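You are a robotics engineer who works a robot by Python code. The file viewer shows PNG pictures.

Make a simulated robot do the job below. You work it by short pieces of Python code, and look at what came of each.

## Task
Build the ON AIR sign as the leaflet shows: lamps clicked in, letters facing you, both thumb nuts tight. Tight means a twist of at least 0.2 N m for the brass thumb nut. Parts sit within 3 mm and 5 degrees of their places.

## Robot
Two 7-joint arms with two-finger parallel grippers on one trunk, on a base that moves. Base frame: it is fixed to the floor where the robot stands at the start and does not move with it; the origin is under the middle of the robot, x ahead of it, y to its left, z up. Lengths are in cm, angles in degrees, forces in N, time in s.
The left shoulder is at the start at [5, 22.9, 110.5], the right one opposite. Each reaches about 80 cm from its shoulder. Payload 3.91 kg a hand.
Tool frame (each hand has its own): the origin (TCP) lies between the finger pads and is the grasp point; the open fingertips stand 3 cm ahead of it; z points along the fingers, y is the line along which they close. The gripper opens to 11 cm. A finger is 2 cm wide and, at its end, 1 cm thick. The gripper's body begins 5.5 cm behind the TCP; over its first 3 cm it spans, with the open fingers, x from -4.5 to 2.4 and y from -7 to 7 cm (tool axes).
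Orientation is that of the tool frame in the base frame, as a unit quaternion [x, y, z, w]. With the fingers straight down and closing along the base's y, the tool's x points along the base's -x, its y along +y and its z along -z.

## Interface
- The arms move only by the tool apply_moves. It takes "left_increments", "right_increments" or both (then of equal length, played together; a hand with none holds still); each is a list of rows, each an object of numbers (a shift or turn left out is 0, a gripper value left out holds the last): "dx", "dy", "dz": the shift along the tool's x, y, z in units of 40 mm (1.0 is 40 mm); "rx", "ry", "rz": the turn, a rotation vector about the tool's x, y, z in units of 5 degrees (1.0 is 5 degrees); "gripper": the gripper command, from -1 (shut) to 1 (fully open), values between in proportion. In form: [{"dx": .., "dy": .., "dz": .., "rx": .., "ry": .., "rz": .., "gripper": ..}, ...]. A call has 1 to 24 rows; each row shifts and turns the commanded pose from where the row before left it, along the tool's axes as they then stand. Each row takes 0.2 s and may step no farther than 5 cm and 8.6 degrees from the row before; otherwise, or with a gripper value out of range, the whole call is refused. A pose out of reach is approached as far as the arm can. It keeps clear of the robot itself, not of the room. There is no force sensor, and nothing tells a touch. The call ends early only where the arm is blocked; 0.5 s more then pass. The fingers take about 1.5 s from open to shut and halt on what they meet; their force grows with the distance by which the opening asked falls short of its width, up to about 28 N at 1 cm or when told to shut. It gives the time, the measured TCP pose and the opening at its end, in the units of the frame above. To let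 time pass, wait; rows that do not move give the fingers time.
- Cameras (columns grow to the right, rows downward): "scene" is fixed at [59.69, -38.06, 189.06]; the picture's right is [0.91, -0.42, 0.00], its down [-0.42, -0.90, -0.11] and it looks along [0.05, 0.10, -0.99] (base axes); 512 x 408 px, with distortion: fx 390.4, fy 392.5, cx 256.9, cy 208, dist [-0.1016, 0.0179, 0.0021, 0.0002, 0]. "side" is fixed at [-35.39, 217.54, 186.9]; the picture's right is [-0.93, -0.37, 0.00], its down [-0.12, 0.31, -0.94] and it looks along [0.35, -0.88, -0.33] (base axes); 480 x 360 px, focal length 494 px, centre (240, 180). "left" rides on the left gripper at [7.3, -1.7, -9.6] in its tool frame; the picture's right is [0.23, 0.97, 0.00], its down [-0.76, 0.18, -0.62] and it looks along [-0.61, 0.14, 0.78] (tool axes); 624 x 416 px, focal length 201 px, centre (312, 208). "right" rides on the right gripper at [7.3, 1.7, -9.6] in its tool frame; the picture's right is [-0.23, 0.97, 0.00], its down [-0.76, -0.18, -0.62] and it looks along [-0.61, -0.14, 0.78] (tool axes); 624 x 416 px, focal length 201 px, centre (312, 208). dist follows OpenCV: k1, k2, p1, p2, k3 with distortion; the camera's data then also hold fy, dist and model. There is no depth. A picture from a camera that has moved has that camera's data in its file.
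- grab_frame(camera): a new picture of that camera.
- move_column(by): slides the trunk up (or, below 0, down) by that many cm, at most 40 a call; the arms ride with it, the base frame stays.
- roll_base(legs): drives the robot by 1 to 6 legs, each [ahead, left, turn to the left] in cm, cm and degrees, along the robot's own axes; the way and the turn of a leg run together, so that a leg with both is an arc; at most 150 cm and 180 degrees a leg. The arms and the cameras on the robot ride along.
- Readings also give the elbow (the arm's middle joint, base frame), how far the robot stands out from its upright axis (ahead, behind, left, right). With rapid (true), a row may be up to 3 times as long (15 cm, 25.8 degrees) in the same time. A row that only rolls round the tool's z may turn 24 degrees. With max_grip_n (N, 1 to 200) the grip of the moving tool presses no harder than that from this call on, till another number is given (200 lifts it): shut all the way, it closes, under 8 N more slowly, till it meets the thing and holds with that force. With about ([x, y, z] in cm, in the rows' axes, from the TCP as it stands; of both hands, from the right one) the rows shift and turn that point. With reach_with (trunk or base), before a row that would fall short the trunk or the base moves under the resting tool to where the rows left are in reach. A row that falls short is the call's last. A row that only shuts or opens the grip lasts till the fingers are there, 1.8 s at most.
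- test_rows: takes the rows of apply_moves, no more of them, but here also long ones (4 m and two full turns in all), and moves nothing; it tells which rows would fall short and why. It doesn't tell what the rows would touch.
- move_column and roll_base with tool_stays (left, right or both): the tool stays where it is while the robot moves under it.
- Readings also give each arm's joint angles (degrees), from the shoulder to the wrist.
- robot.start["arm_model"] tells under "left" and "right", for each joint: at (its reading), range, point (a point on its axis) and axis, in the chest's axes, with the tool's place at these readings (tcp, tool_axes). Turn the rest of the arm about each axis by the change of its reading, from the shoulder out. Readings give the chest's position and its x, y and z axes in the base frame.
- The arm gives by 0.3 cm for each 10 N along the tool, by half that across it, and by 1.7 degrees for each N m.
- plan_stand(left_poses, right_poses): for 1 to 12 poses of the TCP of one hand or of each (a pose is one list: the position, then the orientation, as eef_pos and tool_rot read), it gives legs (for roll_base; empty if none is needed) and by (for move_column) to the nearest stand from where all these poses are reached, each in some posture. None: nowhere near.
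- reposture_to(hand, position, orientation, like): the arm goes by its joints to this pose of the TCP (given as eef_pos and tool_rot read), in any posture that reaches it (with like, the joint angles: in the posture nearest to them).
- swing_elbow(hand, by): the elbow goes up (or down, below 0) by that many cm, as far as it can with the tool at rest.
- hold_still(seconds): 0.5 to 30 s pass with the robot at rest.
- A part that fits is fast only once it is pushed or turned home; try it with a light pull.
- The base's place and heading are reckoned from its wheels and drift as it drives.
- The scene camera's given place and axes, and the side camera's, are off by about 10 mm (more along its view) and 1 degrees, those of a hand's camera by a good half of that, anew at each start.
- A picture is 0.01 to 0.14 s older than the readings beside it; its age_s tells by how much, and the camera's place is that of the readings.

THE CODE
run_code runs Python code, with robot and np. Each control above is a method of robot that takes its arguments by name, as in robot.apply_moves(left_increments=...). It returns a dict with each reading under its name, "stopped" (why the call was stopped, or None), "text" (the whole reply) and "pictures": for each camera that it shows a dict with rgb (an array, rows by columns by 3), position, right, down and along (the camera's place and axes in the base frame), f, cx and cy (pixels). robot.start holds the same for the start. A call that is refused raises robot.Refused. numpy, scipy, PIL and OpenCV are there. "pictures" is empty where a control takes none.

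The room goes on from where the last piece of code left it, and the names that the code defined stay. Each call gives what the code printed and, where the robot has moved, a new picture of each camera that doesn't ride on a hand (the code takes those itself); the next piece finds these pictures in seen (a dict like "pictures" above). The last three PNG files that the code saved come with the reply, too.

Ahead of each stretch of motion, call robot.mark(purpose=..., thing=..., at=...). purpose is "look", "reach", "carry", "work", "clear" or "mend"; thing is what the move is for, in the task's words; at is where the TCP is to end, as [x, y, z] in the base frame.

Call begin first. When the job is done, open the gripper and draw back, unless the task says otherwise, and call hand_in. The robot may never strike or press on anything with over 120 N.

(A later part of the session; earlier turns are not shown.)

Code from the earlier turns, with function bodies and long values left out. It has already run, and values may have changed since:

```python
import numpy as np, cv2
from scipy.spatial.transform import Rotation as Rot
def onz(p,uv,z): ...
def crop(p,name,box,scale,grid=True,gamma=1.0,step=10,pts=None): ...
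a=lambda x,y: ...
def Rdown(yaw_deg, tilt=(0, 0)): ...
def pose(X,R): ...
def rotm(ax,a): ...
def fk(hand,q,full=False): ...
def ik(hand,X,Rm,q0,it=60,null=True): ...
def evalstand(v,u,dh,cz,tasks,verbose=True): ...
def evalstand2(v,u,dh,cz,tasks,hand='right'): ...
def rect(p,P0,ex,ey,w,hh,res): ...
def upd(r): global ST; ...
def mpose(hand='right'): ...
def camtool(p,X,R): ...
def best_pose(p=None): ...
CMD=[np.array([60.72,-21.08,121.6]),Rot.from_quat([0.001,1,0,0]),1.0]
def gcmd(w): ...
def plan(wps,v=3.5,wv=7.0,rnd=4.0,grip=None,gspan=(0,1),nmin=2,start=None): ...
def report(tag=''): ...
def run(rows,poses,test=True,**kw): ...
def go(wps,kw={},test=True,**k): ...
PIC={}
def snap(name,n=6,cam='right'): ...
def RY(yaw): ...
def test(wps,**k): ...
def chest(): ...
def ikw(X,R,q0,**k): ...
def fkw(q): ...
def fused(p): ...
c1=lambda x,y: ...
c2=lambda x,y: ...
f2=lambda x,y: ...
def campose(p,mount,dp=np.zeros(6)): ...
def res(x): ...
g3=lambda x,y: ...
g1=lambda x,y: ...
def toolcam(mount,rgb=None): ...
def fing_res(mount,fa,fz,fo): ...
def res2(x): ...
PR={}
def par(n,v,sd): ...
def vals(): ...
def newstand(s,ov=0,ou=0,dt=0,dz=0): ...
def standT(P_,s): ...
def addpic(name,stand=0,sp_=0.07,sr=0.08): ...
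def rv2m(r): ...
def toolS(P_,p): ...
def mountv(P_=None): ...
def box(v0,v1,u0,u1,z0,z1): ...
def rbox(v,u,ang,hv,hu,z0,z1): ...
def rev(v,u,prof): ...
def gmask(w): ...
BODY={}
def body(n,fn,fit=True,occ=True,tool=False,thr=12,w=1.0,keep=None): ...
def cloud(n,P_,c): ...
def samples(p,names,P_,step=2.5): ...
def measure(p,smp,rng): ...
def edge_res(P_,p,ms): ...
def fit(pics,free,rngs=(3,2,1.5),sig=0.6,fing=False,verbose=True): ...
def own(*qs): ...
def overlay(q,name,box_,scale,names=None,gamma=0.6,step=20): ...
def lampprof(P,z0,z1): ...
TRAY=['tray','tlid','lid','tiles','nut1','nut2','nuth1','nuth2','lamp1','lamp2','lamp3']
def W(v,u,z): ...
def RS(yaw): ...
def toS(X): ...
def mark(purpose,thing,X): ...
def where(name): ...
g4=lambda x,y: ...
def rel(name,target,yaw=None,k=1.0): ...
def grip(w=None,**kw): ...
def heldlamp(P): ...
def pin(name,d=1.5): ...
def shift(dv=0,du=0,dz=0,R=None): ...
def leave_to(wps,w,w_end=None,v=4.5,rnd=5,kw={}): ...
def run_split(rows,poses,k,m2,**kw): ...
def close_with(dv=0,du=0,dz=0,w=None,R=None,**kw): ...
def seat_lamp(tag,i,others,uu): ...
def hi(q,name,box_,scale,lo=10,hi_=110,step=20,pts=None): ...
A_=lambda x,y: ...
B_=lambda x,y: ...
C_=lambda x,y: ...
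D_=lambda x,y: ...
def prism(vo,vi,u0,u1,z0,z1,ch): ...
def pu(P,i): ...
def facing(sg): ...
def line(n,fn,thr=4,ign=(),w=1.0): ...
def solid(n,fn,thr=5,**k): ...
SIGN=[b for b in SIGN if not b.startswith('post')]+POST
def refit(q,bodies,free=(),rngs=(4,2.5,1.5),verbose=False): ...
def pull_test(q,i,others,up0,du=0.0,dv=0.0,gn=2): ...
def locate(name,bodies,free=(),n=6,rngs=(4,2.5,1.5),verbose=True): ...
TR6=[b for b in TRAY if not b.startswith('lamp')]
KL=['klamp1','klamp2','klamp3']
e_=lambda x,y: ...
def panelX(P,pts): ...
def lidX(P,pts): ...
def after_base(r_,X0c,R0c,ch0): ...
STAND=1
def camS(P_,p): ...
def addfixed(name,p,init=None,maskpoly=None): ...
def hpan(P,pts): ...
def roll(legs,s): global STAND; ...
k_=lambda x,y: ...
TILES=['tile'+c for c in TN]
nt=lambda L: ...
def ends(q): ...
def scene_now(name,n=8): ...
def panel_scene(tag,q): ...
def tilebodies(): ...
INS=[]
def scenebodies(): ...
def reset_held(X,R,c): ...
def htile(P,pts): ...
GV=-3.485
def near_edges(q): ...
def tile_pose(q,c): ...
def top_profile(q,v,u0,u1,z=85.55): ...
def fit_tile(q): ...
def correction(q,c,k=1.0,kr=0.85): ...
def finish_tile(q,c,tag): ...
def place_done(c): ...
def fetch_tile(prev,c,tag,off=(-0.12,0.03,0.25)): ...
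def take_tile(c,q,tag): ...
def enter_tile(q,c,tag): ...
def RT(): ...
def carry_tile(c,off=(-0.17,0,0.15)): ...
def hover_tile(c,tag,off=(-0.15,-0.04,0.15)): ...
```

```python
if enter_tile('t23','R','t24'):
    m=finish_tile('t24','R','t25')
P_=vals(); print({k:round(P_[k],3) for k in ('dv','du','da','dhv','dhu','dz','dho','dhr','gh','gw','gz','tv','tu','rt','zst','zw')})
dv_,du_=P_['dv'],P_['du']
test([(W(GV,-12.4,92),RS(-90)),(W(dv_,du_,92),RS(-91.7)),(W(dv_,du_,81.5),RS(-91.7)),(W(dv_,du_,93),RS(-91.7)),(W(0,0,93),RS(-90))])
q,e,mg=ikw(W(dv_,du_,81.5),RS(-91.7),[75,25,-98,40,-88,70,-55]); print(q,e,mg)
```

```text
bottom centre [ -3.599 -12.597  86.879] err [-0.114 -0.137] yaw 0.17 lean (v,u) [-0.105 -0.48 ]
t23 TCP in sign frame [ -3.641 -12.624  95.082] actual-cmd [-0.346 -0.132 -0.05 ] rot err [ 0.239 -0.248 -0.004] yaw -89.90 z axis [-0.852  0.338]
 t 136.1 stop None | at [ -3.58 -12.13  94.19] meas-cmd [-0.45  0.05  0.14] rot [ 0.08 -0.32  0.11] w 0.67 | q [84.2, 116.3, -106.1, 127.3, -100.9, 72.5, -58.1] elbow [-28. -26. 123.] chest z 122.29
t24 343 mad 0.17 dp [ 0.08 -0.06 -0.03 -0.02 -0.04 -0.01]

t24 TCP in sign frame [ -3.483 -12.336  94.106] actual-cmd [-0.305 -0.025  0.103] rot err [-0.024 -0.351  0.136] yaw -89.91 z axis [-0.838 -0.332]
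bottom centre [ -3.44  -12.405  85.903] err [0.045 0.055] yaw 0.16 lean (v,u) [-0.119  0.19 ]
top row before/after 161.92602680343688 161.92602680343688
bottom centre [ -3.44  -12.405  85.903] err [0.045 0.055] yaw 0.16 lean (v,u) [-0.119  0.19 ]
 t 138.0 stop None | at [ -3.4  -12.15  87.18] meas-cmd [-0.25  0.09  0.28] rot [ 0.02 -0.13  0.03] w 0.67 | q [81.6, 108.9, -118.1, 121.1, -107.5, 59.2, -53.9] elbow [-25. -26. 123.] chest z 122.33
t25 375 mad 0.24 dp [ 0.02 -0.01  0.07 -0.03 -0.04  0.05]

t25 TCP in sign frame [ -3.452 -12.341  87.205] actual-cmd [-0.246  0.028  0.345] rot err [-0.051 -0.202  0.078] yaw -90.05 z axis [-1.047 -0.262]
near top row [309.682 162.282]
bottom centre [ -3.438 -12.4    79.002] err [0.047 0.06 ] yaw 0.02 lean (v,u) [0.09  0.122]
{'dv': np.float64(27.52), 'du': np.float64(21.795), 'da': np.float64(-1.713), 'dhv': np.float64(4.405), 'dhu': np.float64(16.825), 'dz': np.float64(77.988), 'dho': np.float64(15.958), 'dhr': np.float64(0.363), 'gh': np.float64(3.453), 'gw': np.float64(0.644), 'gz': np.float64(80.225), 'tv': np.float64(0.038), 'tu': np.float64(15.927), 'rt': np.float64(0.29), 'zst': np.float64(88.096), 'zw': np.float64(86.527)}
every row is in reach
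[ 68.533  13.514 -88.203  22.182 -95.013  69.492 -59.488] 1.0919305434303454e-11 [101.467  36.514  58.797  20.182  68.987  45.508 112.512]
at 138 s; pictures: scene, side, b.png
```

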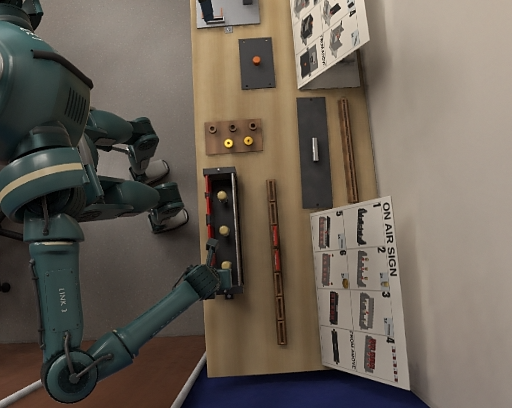

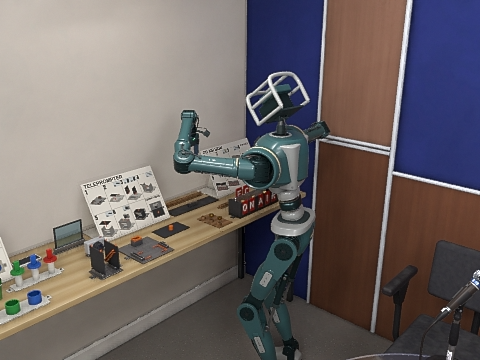

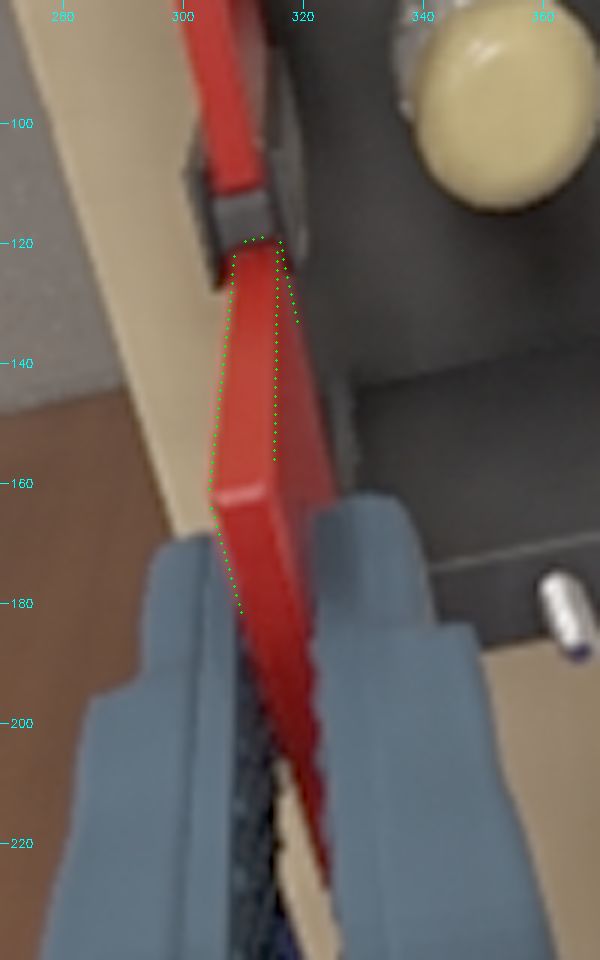

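```python
for n,v_,sd in [('ev',-7.5,.3),('ea',0,.5),('Lv',24.6,.4),('La',0,1),('Lz',77.8,.1)]: par(n,v_,sd)
def seg(n,fn,a0,a1,k,thr=8,w=1.0,ign=()):
    names=[]; ts=np.linspace(a0,a1,k+1)
    for i in range(k):
        body(f'{n}{i}',lambda P,i=i:np.array([fn(P,ts[i]),fn(P,ts[i+1])],float),occ=False,thr=thr,w=w); BODY[f'{n}{i}']['ign']=ign; names.append(f'{n}{i}')
    return names
EDGE=seg('edge',lambda P,t:[P['ev']-np.radians(P['ea'])*t,t,P['zt']],-38,42,10,w=0.7)
LEAF=seg('leaf',lambda P,t:[P['Lv']-np.radians(P['La'])*t,t,P['Lz']],-36,3,6,w=0.5)
LIDE=seg('lidf',lambda P,t:lidX(P,[-P['dhv'],t,P['dz']]),-16.7,16.7,6,ign=('lid',))+seg('lidb',lambda P,t:lidX(P,[P['dhv'],t,P['dz']]),-16.7,16.7,6,ign=('lid',))+seg('lide',lambda P,t:lidX(P,[t,-P['dhu'],P['dz']]),-4.3,4.3,1,ign=('lid',))
P_=vals()
for q,uv in [('t3',(270,60)),('t13',(268,75)),('t8',(272,92))]: print(q,onz(camS(P_,PIC[q]),uv,77.69))
print(onz(camS(P_,PIC['p34']),(1170/2.4,355/2.4),77.8),onz(camS(P_,PIC['t1']),(1078/2.4,200/2.4),77.8))
REF=['p33','p34','p36','t1','t3','t8','t13','t18','t23','p14','p2']
S_={q:list(dict.fromkeys(nt(PIC[q]['bodies'])+EDGE+LEAF)) for q in REF}
S_['p34']=SIGN+KL+['hpocc','tileN','tileE','tileC']+EDGE+LEAF; S_['p36']=S_['p34']; S_['p33']=SIGN+KL+['hpocc','tileR','tileN','tileE','tileC']+EDGE+LEAF
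for q,ins,lf in [('t1',[],'RNECOIA'),('t3',[],'RNEC'),('t8',['inO'],'REC'),('t13',['inO','inN'],'REC'),('t18',['inN','inA'],'REC'),('t23',['inA','inI'],'EC')]:
    S_[q]=SIGN+KL+['panel']+ins+['tile'+c for c in lf]+EDGE+LEAF+(['hocc2'] if q!='t1' else [])
body('hocc2',lambda P:box(-2.8,2.7,-0.45,0.55,0.3,8.3),tool=True,fit=False)
BODY['panel']['w']=0.3
fit(S_,['ev','ea','Lv','La'],rngs=(6,3,2),verbose=False)
fit(S_,['ev','ea','Lv','La','Pv','Pz','Tz']+[k+c for c in 'EC' for k in('Tv','Tu','Tl','Ta')]+[k+c for c in 'ONAI' for k in('Iv','Iu','Iz')]+own(*S_),rngs=(2,1.5))
overlay('t13','a.png',(0,0,624,416),2.4)
```

```text
t3 [-7.016 19.295 77.69 ]
t13 [-7.788  5.104 77.69 ]
t8 [-7.692 10.693 77.69 ]
[25.002 -8.629 77.8  ] [ 24.656 -12.93   77.8  ]
p33 602 mad 0.25 dp [ 0.03  0.03  0.03 -0.02  0.05 -0.  ]
p34 648 mad 0.23 dp [ 0.04 -0.05 -0.01 -0.03  0.12 -0.06]
p36 906 mad 0.22 dp [ 0.04  0.05  0.04  0.    0.24 -0.07]
t1 516 mad 0.17 dp [-0.06 -0.03 -0.03 -0.09 -0.16  0.06]
t3 480 mad 0.11 dp [-0.07 -0.06 -0.07 -0.14  0.08  0.07]
t8 570 mad 0.10 dp [-0.05  0.   -0.03 -0.11  0.13  0.09]
t13 574 mad 0.09 dp [-0.    0.01  0.02  0.05  0.08  0.02]
t18 635 mad 0.09 dp [ 0.03 -0.05  0.05  0.    0.08  0.02]
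t23 457 mad 0.08 dp [ 0.08 -0.07  0.08  0.02  0.07  0.04]
p14 1918 mad 0.12 dp [ 0.01 -0.06 -0.01 -0.08 -0.03  0.06]
p2 1474 mad 0.17 dp [ 0.01  0.02  0.   -0.   -0.   -0.08]
ev -7.457±0.003; ea -0.059±0.014; Lv 24.814±0.015; La -0.094±0.050; Pv 3.567±0.020; Pz 86.414±0.064; Tz 85.457±0.008; TvE 13.995±0.006; TuE -2.416±0.008; TlE 0.211±0.212; TaE 0.331±0.125; TvC 13.977±0.006; TuC -9.018±0.010; TlC -0.206±0.175; TaC 0.203±0.110; IvO -3.460±0.018; IuO 12.446±0.030; IzO 86.301±0.148; IvN -3.471±0.018; IuN 6.702±0.050; IzN 86.314±0.158; IvA -3.516±0.016; IuA -0.877±0.033; IzA 86.316±0.153; IvI -3.450±0.016; IuI -6.650±0.039; IzI 86.334±0.149
at 138 s; pictures: a.png
```

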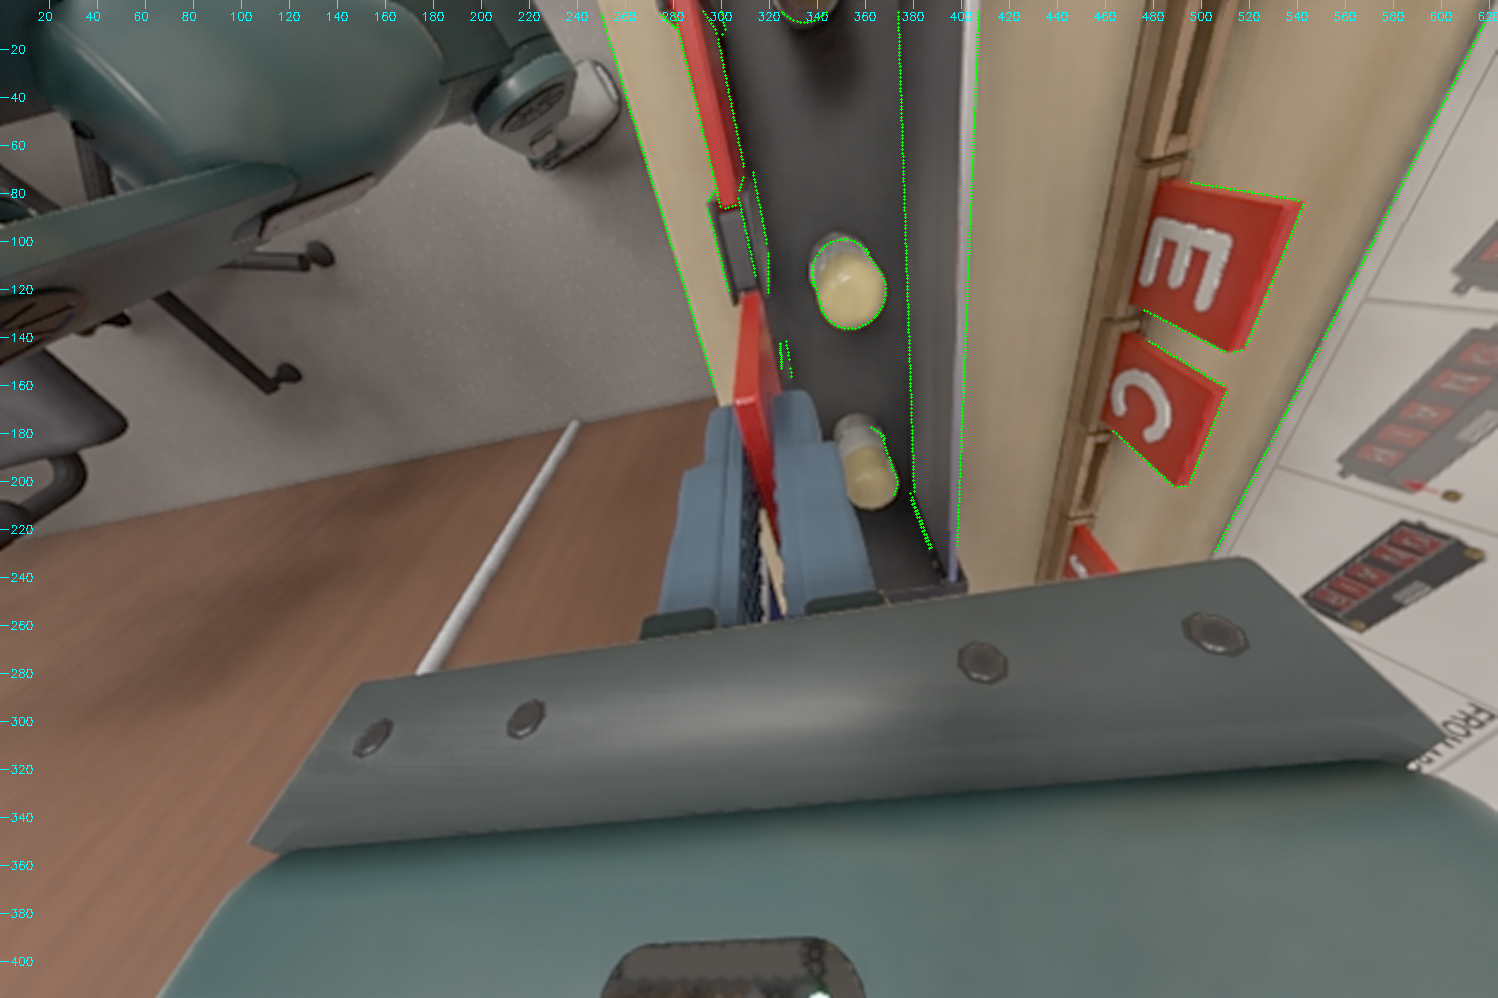

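```python
X0=toS(CMD[0]); mark('clear','letter R',W(X0[0],X0[1],92))
run([dict(gripper=gcmd(1.6))],[(CMD[0],CMD[1])],test=False); place_done('R')
P_=vals(); dv_,du_,da_=P_['dv'],P_['du'],P_['da']
mark('reach','lid',W(dv_,du_,81.4))
go([(W(X0[0],X0[1],93),RS(-90)),(W(dv_+0.15,du_-0.1,92.3),RS(-90+da_))],v=4.2,rnd=2.5,grip=gcmd(3.2),gspan=(0.3,0.8))
LB=scenebodies()+['tray','nut1','nut2','nuth1','nuth2','lid','lhR','handle']+EDGE
X,R=locate('d1',LB)
overlay('d1','a.png',(0,0,624,416),2.4); crop(PIC['d1'],'b.png',(270,70,370,260),6,gamma=0.6)
```

```text
t 138.6 stop None | at [ -3.29 -12.03  87.06] meas-cmd [-0.13  0.21  0.16] rot [ 0.02 -0.13  0.03] w 1.63 | q [81.5, 108.4, -118.4, 120.9, -107.6, 58.8, -53.6] elbow [-24. -25. 123.] chest z 122.31
 t 142.4 stop None | at [27.26 22.37 92.64] meas-cmd [-0.15  0.28  0.3 ] rot [ 0.19 -0.13 -0.04] w 3.18 | q [83.5, 24.9, -101.6, 46.3, -84.3, 75.5, -47.4] elbow [  4.   5. 119.] chest z 122.54
d1 631 mad 0.16 dp [ 0.04  0.09 -0.03  0.07  0.07  0.04]

d1 TCP in sign frame [27.594 21.995 92.545] actual-cmd [-0.075  0.3    0.245] rot err [ 0.162  0.002 -0.022] yaw -91.74 z axis [-0.002  0.162]
at 142 s; pictures: scene, side, a.png, b.png
```

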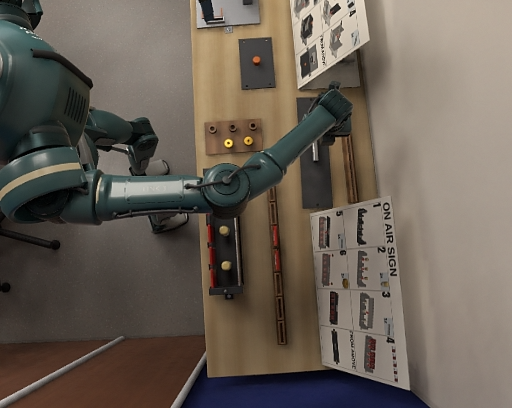

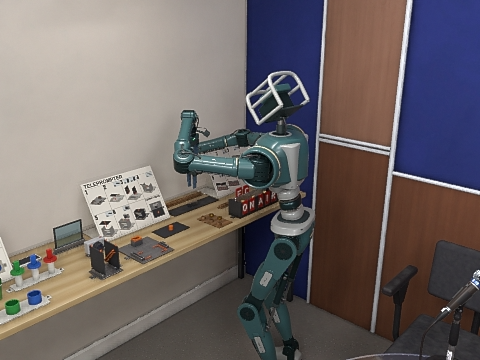

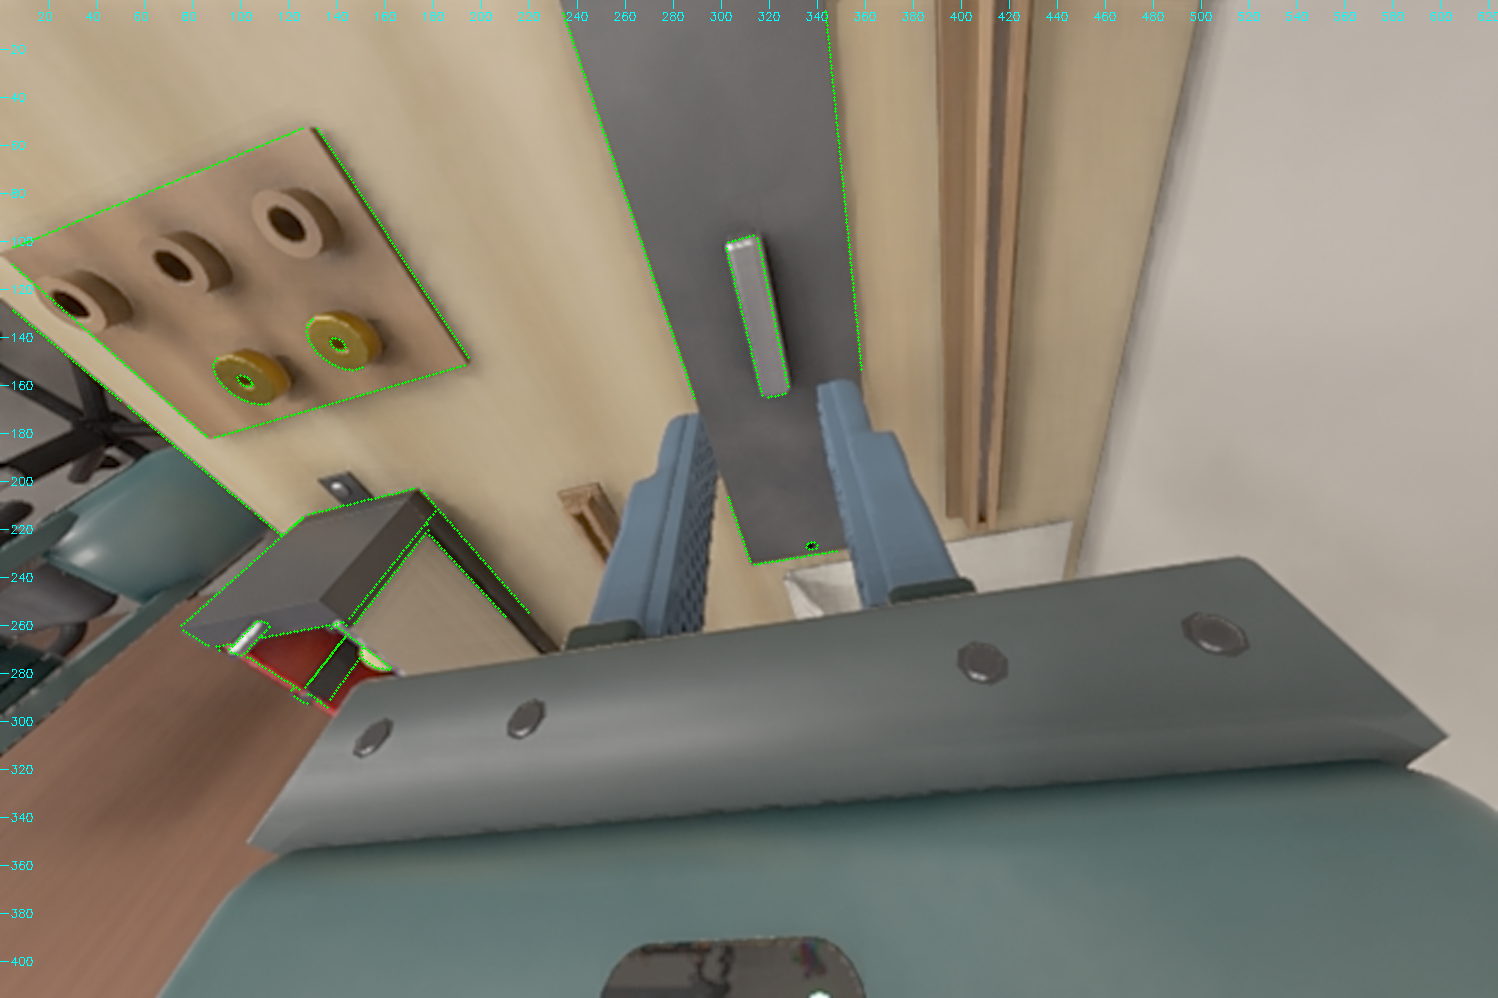

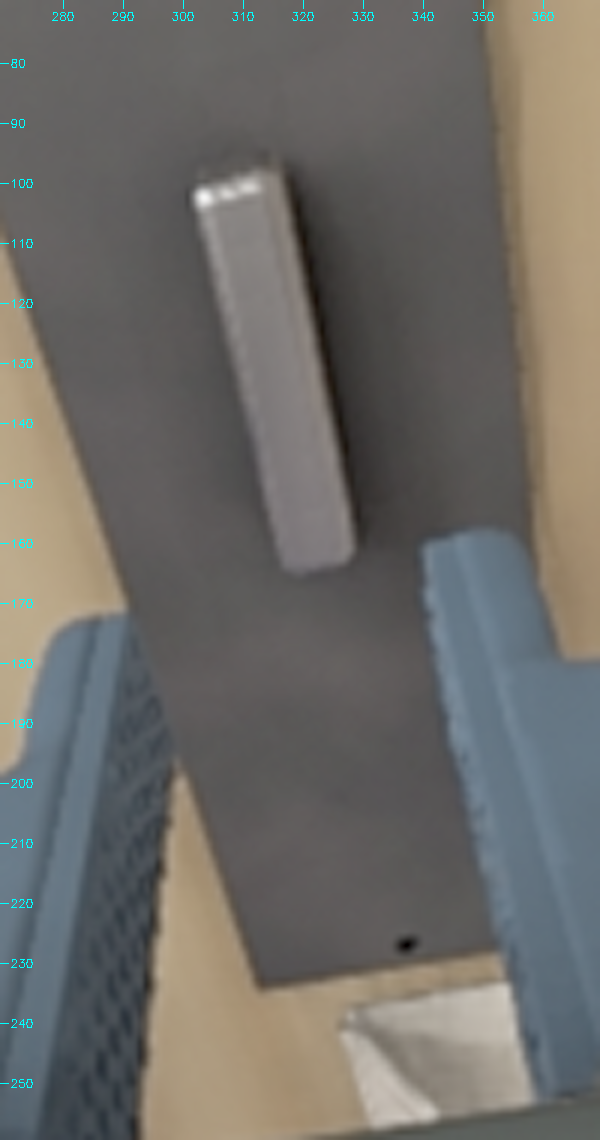

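```python
BODY['handle']['w']=0.5
fx=lambda L:[b for b in L if b not in ('tiles',)]
S_={'d1':LB,'p26':fx(SIGN+KL+TR6)+['handle','lhR','tileR','tileN'],'p27':fx(SIGN+KL+TR6)+['handle','lhR','tileR','tileN'],'p32':fx(SIGN+KL+TR6)+['handle','lhR','hpocc','tileR'],'p33':SIGN+KL+['hpocc','tileR','tileN','tileE','lid','lhR']+EDGE+LEAF,
 'p1':fx(SIGN+TRAY)+TILES+['handle','lhR','lhL']+EDGE,'p3':fx(SIGN+TRAY)+TILES+['lhL']+EDGE,'p2':fx(SIGN+TRAY)+TILES+['handle','lhR']+EDGE,'sc0':fx(SIGN+TRAY)+TILES+['handle','lhR','lhL'],
 't6':SIGN+KL+['panel','inO','tileR','tileN','lhR']+LIDE[:6]+LIDE[-1:]+LEAF,'t21':SIGN+KL+['panel','inO','inN','tileR','lhR','tray']+LIDE[:6]+LIDE[-1:]+LEAF}
fit(S_,['dv','du','da','dhv','dhu','dz','dho','dhr','gh','gw','gz','gv','gu']+own(*S_),rngs=(2,1.5))
P_=vals(); dv_,du_,da_=P_['dv'],P_['du'],P_['da']; where('d1')
go([rel('d1',(dv_,du_,81.45),-90+da_,k=0.6)],v=3,grip=gcmd(2.8))
LB2=scenebodies()+['tray','nut1','nut2','nuth1','nuth2','handle']+LIDE+EDGE
X,R=locate('d2',LB2)
overlay('d2','a.png',(0,0,624,416),2.4)
```

```text
d1 636 mad 0.16 dp [ 0.03  0.08 -0.04  0.09  0.07  0.02]
p26 776 mad 0.21 dp [ 0.15  0.02 -0.02  0.07 -0.11  0.  ]
p27 763 mad 0.20 dp [ 0.01  0.03  0.03  0.01 -0.06 -0.04]
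p32 720 mad 0.21 dp [-0.03 -0.01 -0.03  0.03  0.01  0.02]
p33 717 mad 0.21 dp [ 0.05  0.03  0.   -0.06  0.17 -0.04]
p1 934 mad 0.15 dp [-0.06 -0.06 -0.08  0.02  0.03 -0.01]
p3 1510 mad 0.18 dp [-0.02 -0.02 -0.04  0.04 -0.05 -0.03]
p2 1443 mad 0.18 dp [ 0.02  0.02  0.    0.01  0.03 -0.08]
sc0 575 mad 0.16 dp [ 0.24  0.45 -0.28  1.14 -0.84 -0.94]
t6 774 mad 0.16 dp [ 0.08 -0.02  0.01 -0.09  0.04  0.14]
t21 609 mad 0.21 dp [-0.01  0.1  -0.1  -0.27 -0.15  0.14]
dv 27.510±0.008; du 21.777±0.020; da -1.772±0.029; dhv 4.422±0.005; dhu 16.853±0.021; dz 77.923±0.016; dho 15.964±0.050; dhr 0.358±0.030; gh 3.449±0.023; gw 0.659±0.010; gz 80.171±0.036; gv 0.019±0.012; gu -0.008±0.031
d1 TCP in sign frame [27.59  21.984 92.538] actual-cmd [-0.079  0.289  0.238] rot err [ 0.174  0.007 -0.037] yaw -91.75 z axis [-0.007  0.174]
 t 144.1 stop None | at [26.9  22.32 81.69] meas-cmd [-0.41  0.32  0.34] rot [ 0.36 -0.03 -0.  ] w 2.83 | q [70.9, 14.8, -100.6, 25.5, -83.9, 66.6, -57.6] elbow [  2.  10. 112.] chest z 122.54
d2 361 mad 0.16 dp [-0.03  0.08 -0.03  0.12 -0.    0.05]

d2 TCP in sign frame [27.155 21.865 81.557] actual-cmd [-0.403  0.261  0.25 ] rot err [ 0.453 -0.001  0.044] yaw -91.71 z axis [0.005 0.348]
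at 144 s; pictures: scene, side, a.png
```

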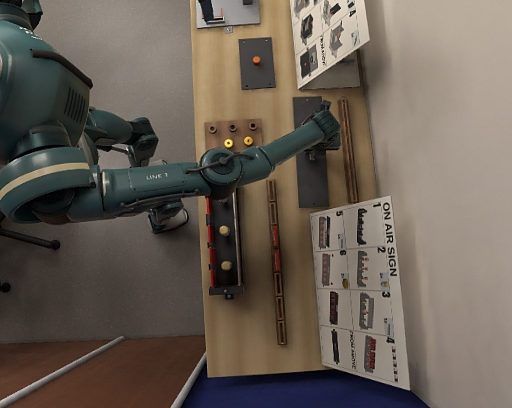

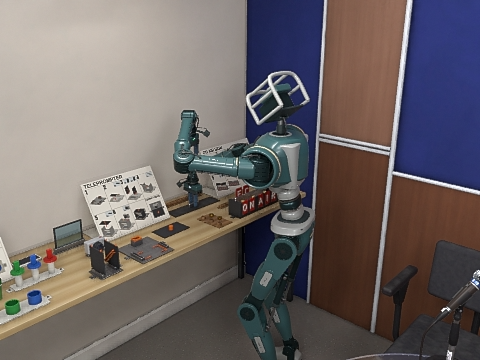

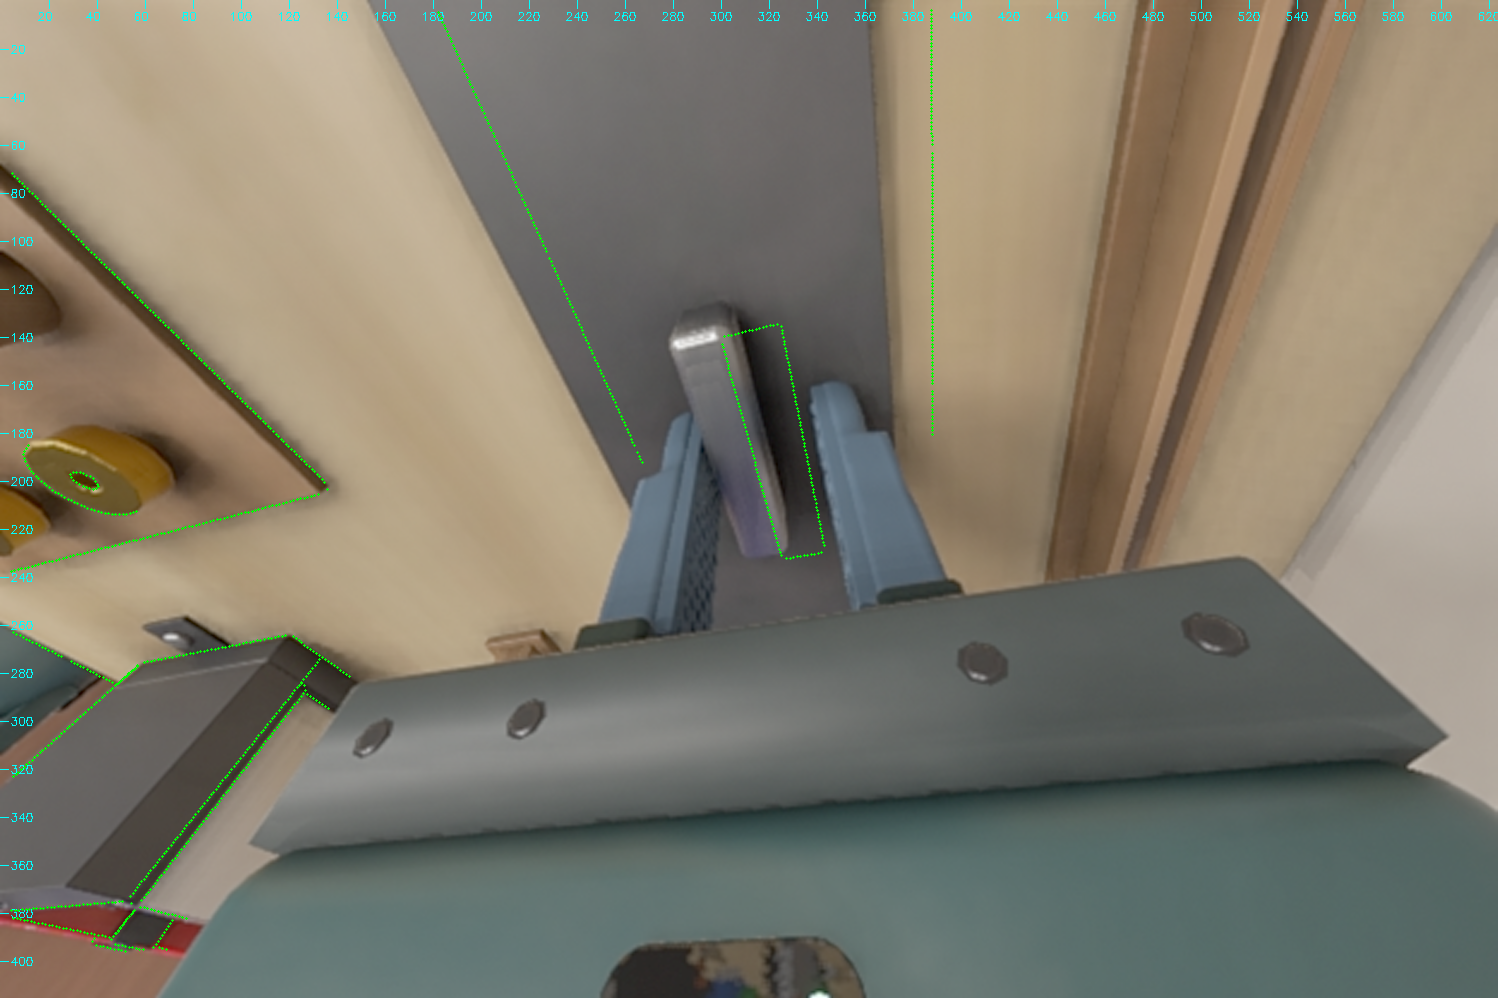

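```python
for k in own('d2'): PR[k][0]=0
fit({'d2':scenebodies()+['tray','nut1','nut2','nuth1','nuth2']+EDGE},own('d2')); X,R=where('d2')
PR['dv']=[26.35,26.35,0.5]; PR['du']=[21.8,21.8,0.3]; PR['da']=[-0.5,-0.5,2]
fit({'d2':['handle']+LIDE},['dv','du','da'],rngs=(8,4,2,1.5))
overlay('d2','a.png',(140,0,420,260),4,names=['handle']+LIDE)
p=scene_now('sc4'); overlay('sc4','b.png',(280,80,390,220),6,names=['lid','lhL','lhR'],gamma=0.8)
```

```text
d2 352 mad 0.17 dp [-0.03  0.08 -0.03  0.12 -0.    0.05]

d2 TCP in sign frame [27.155 21.865 81.558] actual-cmd [-0.403  0.261  0.25 ] rot err [ 0.453 -0.002  0.044] yaw -91.71 z axis [0.006 0.348]
d2 189 mad 0.16 dp [-0.03  0.08 -0.03  0.12 -0.    0.05]
dv 26.416±0.007; du 21.779±0.023; da -1.233±0.059
at 144 s; pictures: a.png, b.png
```

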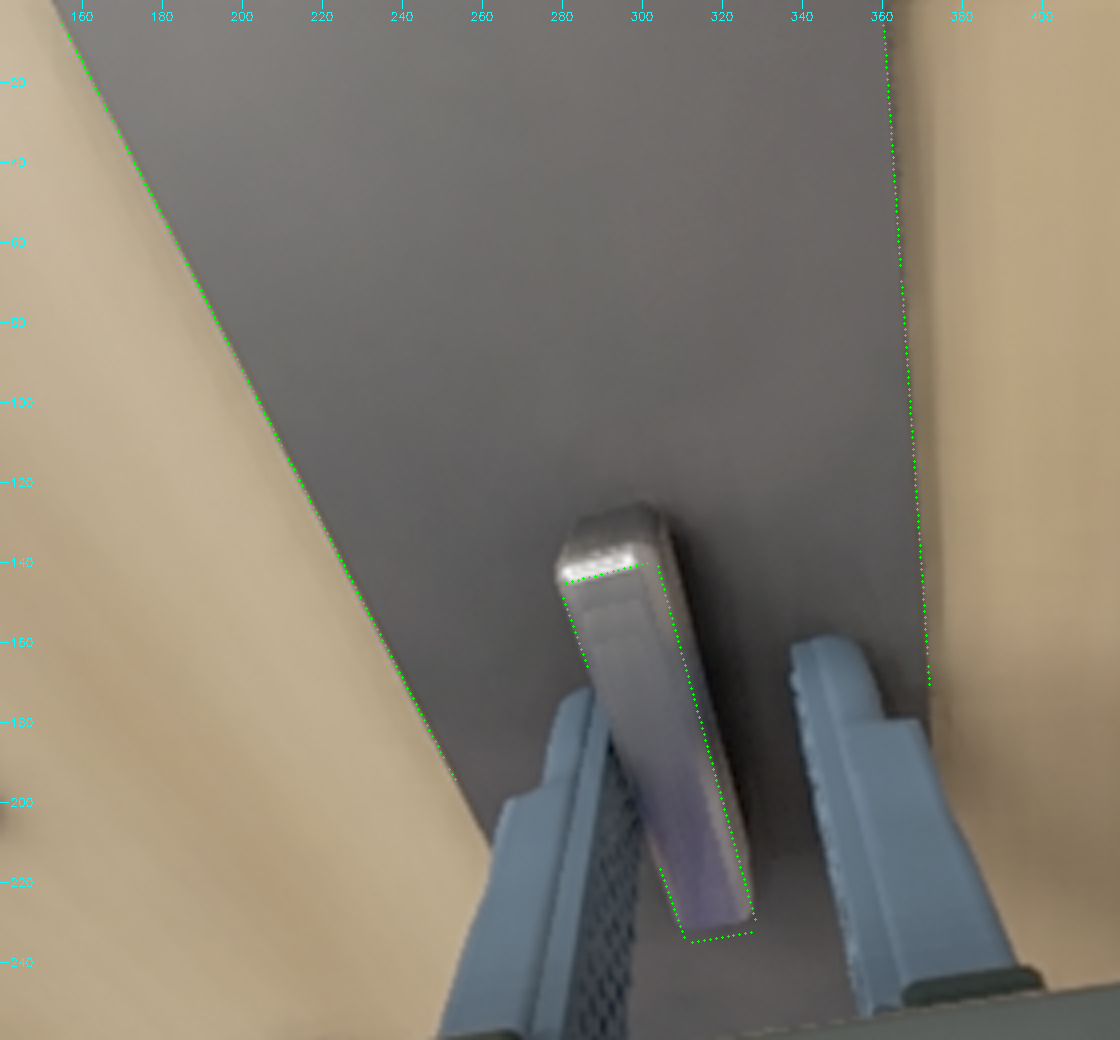

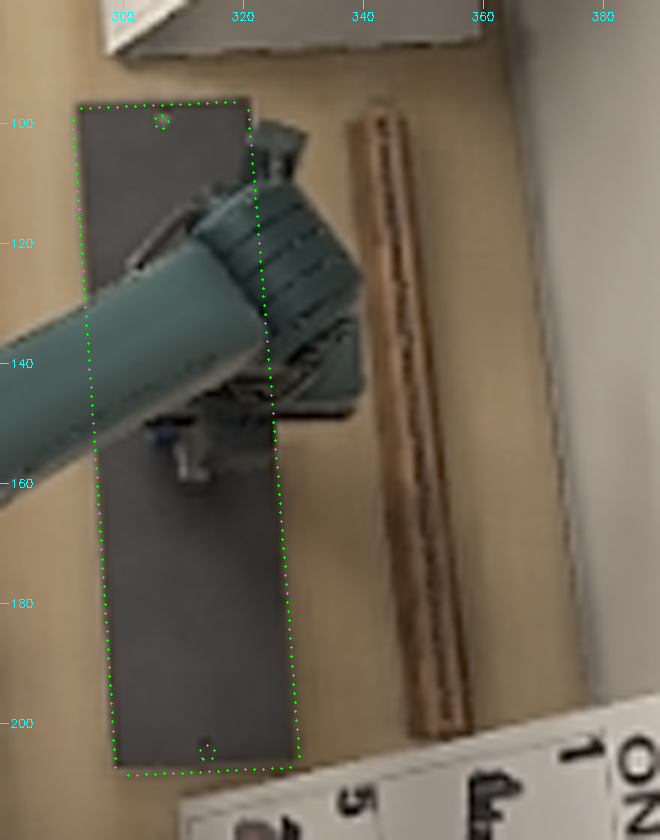

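```python
par('gr',0.25,0.1)
def handle_pts(P):
    pts=[]
    for sv_ in(-1,1):
        for su_ in(-1,1):
            c0=np.array([sv_*(P['gw']-P['gr']),su_*(P['gh']-P['gr'])])
            for ph in (0,np.pi/4,np.pi/2):
                d_=np.array([sv_*np.cos(ph),su_*np.sin(ph)])
                pts.append([*(c0+P['gr']*d_),P['dz']])
                for el in (0,np.pi/6,np.pi/3,np.pi/2): pts.append([*(c0+P['gr']*np.cos(el)*d_+1e-4*d_),P['gz']-P['gr']+P['gr']*np.sin(el)])
    return np.array(pts)
body('handle2',lambda P:lidX(P,handle_pts(P)),thr=5)
new=(PR['dv'][0],PR['du'][0],PR['da'][0])
PR['dv'][0],PR['du'][0],PR['da'][0]=27.510,21.777,-1.772
PR['gh']=[3.5,3.5,0.1];PR['gw']=[0.7,0.7,0.1];PR['gz']=[80.2,80.2,0.2]
fit({q:['handle2'] for q in ('d1','p26','p27','p28','p29','p32','p1')},['gh','gw','gz','gr'],rngs=(2.5,1.5))
overlay('d1','b.png',(280,80,350,180),7,names=['handle2'])
PR['dv'][0],PR['du'][0],PR['da'][0]=new[0],22.0,new[2]
fit({'d2':['handle2']+LIDE},['dv','du','da'],rngs=(3,2,1.5))
overlay('d2','a.png',(250,110,360,250),6,names=['handle2']+LIDE)
sv0={k:PR[k][0] for k in('dv','du','da')}
fit({'sc4':['lid']},['dv','du','da'],rngs=(2,1.5))
for k in sv0: PR[k][0]=sv0[k]
```

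```text
d1 60 mad 0.20 dp [ 0.03  0.08 -0.04  0.09  0.07  0.02]
p26 57 mad 0.12 dp [ 0.15  0.02 -0.02  0.07 -0.11  0.  ]
p27 52 mad 0.16 dp [ 0.01  0.03  0.03  0.01 -0.06 -0.04]
p28 57 mad 0.45 dp [-0.01 -0.04 -0.06  0.04  0.02  0.05]
p29 50 mad 0.18 dp [ 0.02 -0.01  0.04  0.01  0.13 -0.12]
p32 28 mad 0.23 dp [-0.03 -0.01 -0.03  0.03  0.01  0.02]
p1 20 mad 0.34 dp [-0.06 -0.06 -0.08  0.02  0.03 -0.01]
gh 3.473±0.014; gw 0.680±0.007; gz 80.289±0.027; gr 0.266±0.039
d2 219 mad 0.14 dp [-0.03  0.08 -0.03  0.12 -0.    0.05]
dv 26.408±0.005; du 21.967±0.015; da -1.315±0.045
sc4 85 mad 0.12 dp [ 0.24  0.45 -0.28  1.14 -0.84 -0.94]
dv 26.429±0.024; du 22.048±0.045; da -1.691±0.132
at 144 s; pictures: b.png, a.png
```

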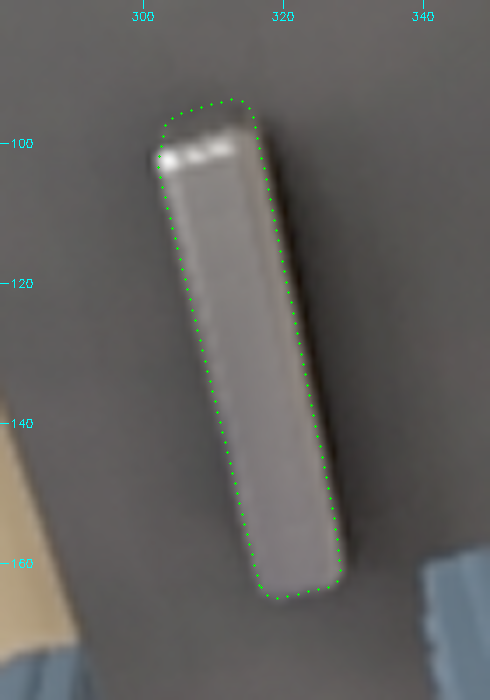

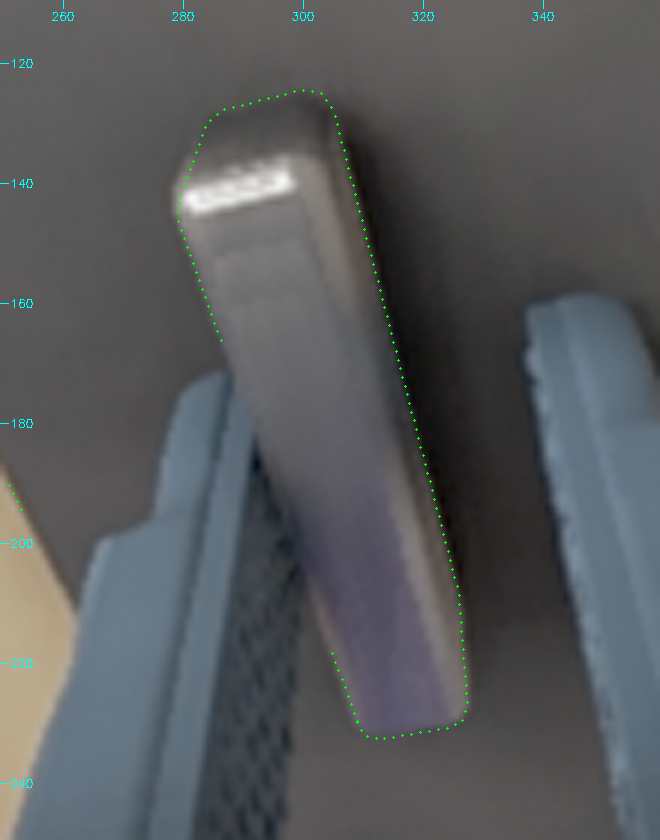

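```python
Xc,Rc2=rel('d2',(26.41,21.99,81.35),-91.35,k=1.0)
rows,poses=plan([(Xc,Rc2)],v=0.4,grip=gcmd(2.2))
run(rows+[dict(gripper=-1.0)],poses+[poses[-1]])
snap('d3'); addpic('d3',STAND,sp_=0.1)
fit({'d3':scenebodies()+['tray','nut1','nut2','nuth1','nuth2']+EDGE},own('d3')); X,R=where('d3')
PR['dv'][1]=26.41;PR['du'][1]=22.0
fit({'d3':['handle2']+LIDE},['dv','du','da'],rngs=(4,2,1.5))
overlay('d3','a.png',(0,0,624,416),2.4,names=scenebodies()+['tray','nut1','nut2','handle2']+LIDE+EDGE)
```

```text
t 145.5 stop None | at [26.3  22.23 81.5 ] meas-cmd [-0.26  0.11  0.36] rot [ 0.23 -0.12  0.06] w 1.35 | q [71.2, 16.8, -101.4, 30.3, -84.9, 66.1, -54.7] elbow [  2.   9. 112.] chest z 122.47
d3 352 mad 0.18 dp [-0.02  0.06 -0.03  0.2  -0.06  0.1 ]

d3 TCP in sign frame [26.542 21.919 81.455] actual-cmd [-0.27   0.191  0.356] rot err [ 0.368 -0.074  0.053] yaw -91.34 z axis [ 0.073 -0.085]
d3 205 mad 0.20 dp [-0.02  0.06 -0.03  0.2  -0.06  0.1 ]
dv 26.529±0.005; du 21.957±0.017; da -1.339±0.049
at 146 s; pictures: scene, side, a.png
```

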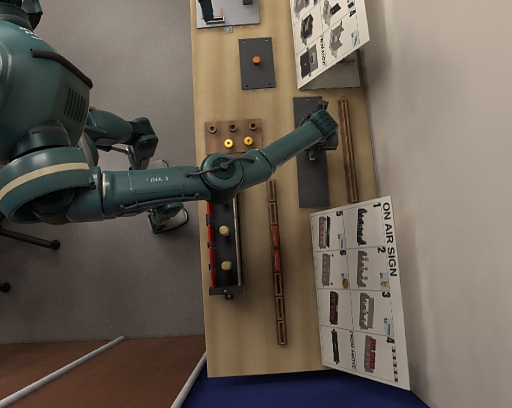

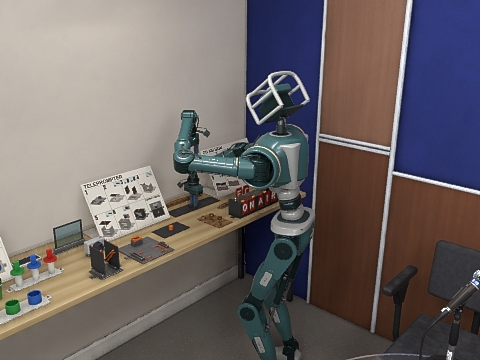

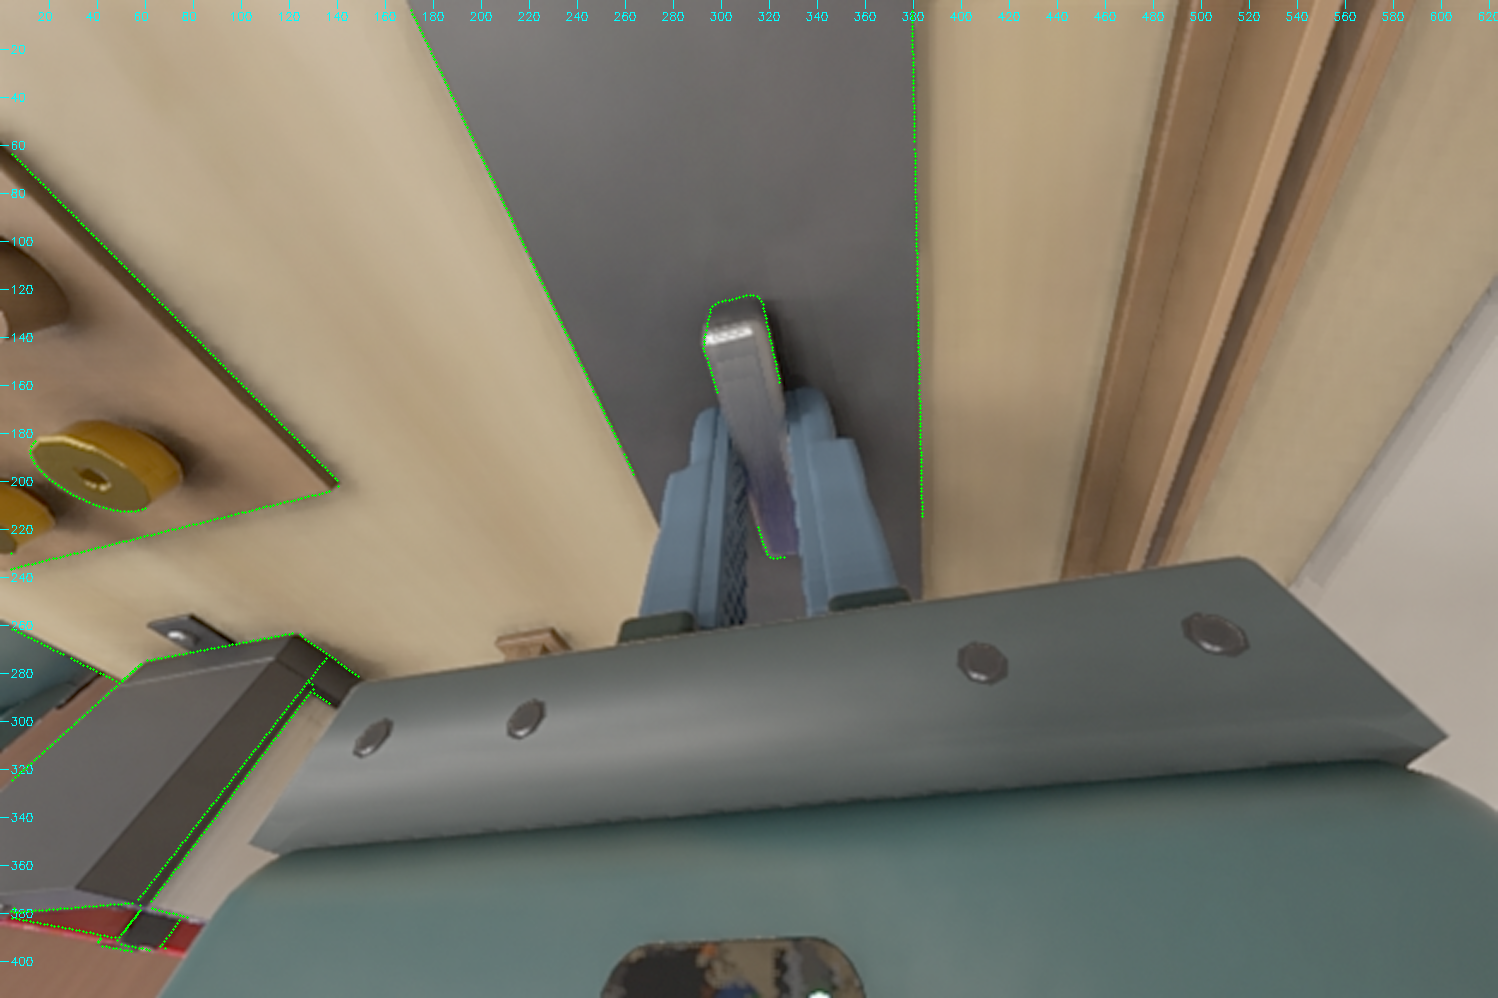

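```python
P_=vals(); X,R=toolS(P_,PIC['d3']); cen=R.T@(np.array([P_['dv'],P_['du'],P_['dz']])-X)
Rl=R.T@rotm([0,0,1],np.radians(P_['da']))@np.array([[0,1,0],[1,0,0],[0,0,-1]]).T; rv=np.degrees(Rot.from_matrix(Rl).as_rotvec()); print(cen,rv)
for n,v_,sd in [('ex',cen[0],.1),('ey',cen[1],.1),('ez',cen[2],.05),('erx',rv[0],.3),('ery',rv[1],.3),('erz',rv[2],.5)]: par(n,v_,sd)
def hlid(P,pts):  # pts: (along u, along v, down from the lid's top)
    return np.array(pts,float)@rv2m(np.radians([P['erx'],P['ery'],P['erz']])).T+[P['ex'],P['ey'],P['ez']]
HLD=[]
for sg in(-1,1):
    for i,(a0,a1) in enumerate([(-16,-5),(-5,2),(2,9)]):
        n=f'hl{sg}{i}'; body(n,lambda P,sg=sg,a0=a0,a1=a1:hlid(P,[[a0,sg*P['dhv'],0],[a1,sg*P['dhv'],0]]),tool=True,occ=False,thr=6); BODY[n]['ign']=('hlocc',); HLD.append(n)
def hh(P):
    q=handle_pts(P); return hlid(P,np.stack([q[:,1],q[:,0],P['dz']-q[:,2]],1))
body('hhandle',hh,tool=True,thr=5); BODY['hhandle']['ign']=('hlocc',); HLD.append('hhandle')
body('hlocc',lambda P:hlid(P,box(-17,17,-4.55,4.55,0,0.3)),tool=True,fit=False)
HE=['ex','ey','ez','erx','ery','erz']
fit({'d3':HLD},HE,rngs=(2,1.5))
sv0={k:PR[k][0] for k in('dv','du','da')}; scene_now('sc5'); fit({'sc5':['lid']},['dv','du','da'],rngs=(2,1.5))
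for k in sv0: PR[k][0]=sv0[k]
mark('carry','lid',W(0,0,90.3))
X0=toS(CMD[0]); Rz0=CMD[1]
go([(W(X0[0]-0.6,X0[1]+0.3,85),Rz0),(W(19,22,94.3),RS(-90)),(W(0.15,-0.05,94.3),RS(-90)),(W(0.15,-0.05,92.2),RS(-90))],v=3,rnd=[2,5,1.5])
LR=['tileE','tileC','hlocc']+EDGE+LEAF+SIGN+['panel']+INS
X,R=locate('d4',LR)
fit({'d4':HLD},HE,rngs=(2,1.5))
def holes(q):
    P_=vals(); X,R=toolS(P_,PIC[q]); E=hlid(P_,[[15.94,0,0.27],[-15.94,0,0.27]])@R.T+X; print('holes',E[0],E[1]); return E
holes('d4'); overlay('d4','a.png',(0,0,624,416),2.4,names=LR+HLD)
```

```text
[ 0.043 -0.019  3.533] [ 0.075  0.083 -0.002]
d3 197 mad 0.08 dp [-0.02  0.06 -0.03  0.2  -0.06  0.1 ]
ex 0.060±0.017; ey -0.022±0.005; ez 3.501±0.013; erx -0.023±0.143; ery 0.488±0.131; erz 0.239±0.052
sc5 82 mad 0.13 dp [ 0.24  0.45 -0.28  1.14 -0.84 -0.94]
dv 26.541±0.025; du 22.042±0.046; da -1.648±0.133
 t 149.5 stop None | at [-0.04  0.09 92.44] meas-cmd [-0.13 -0.02  0.2 ] rot [ 0.12 -0.22 -0.1 ] w 1.34 | q [87.1, 92.3, -112.2, 130.4, -106.9, 70.8, -29.5] elbow [-15. -24. 122.] chest z 122.36
d4 196 mad 0.08 dp [0.02 0.04 0.02 0.03 0.1  0.  ]

d4 TCP in sign frame [ 0.068 -0.056 92.377] actual-cmd [-0.082 -0.006  0.177] rot err [ 0.138 -0.142 -0.059] yaw -90.06 z axis [0.142 0.138]
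d4 192 mad 0.10 dp [0.02 0.04 0.02 0.03 0.1  0.  ]
ex 0.089±0.032; ey -0.029±0.005; ez 3.518±0.013; erx -0.022±0.145; ery 0.451±0.134; erz 0.182±0.052
holes [ 0.116 15.984 88.754] [ -0.017 -15.894  88.425]
at 150 s; pictures: scene, side, a.png
```

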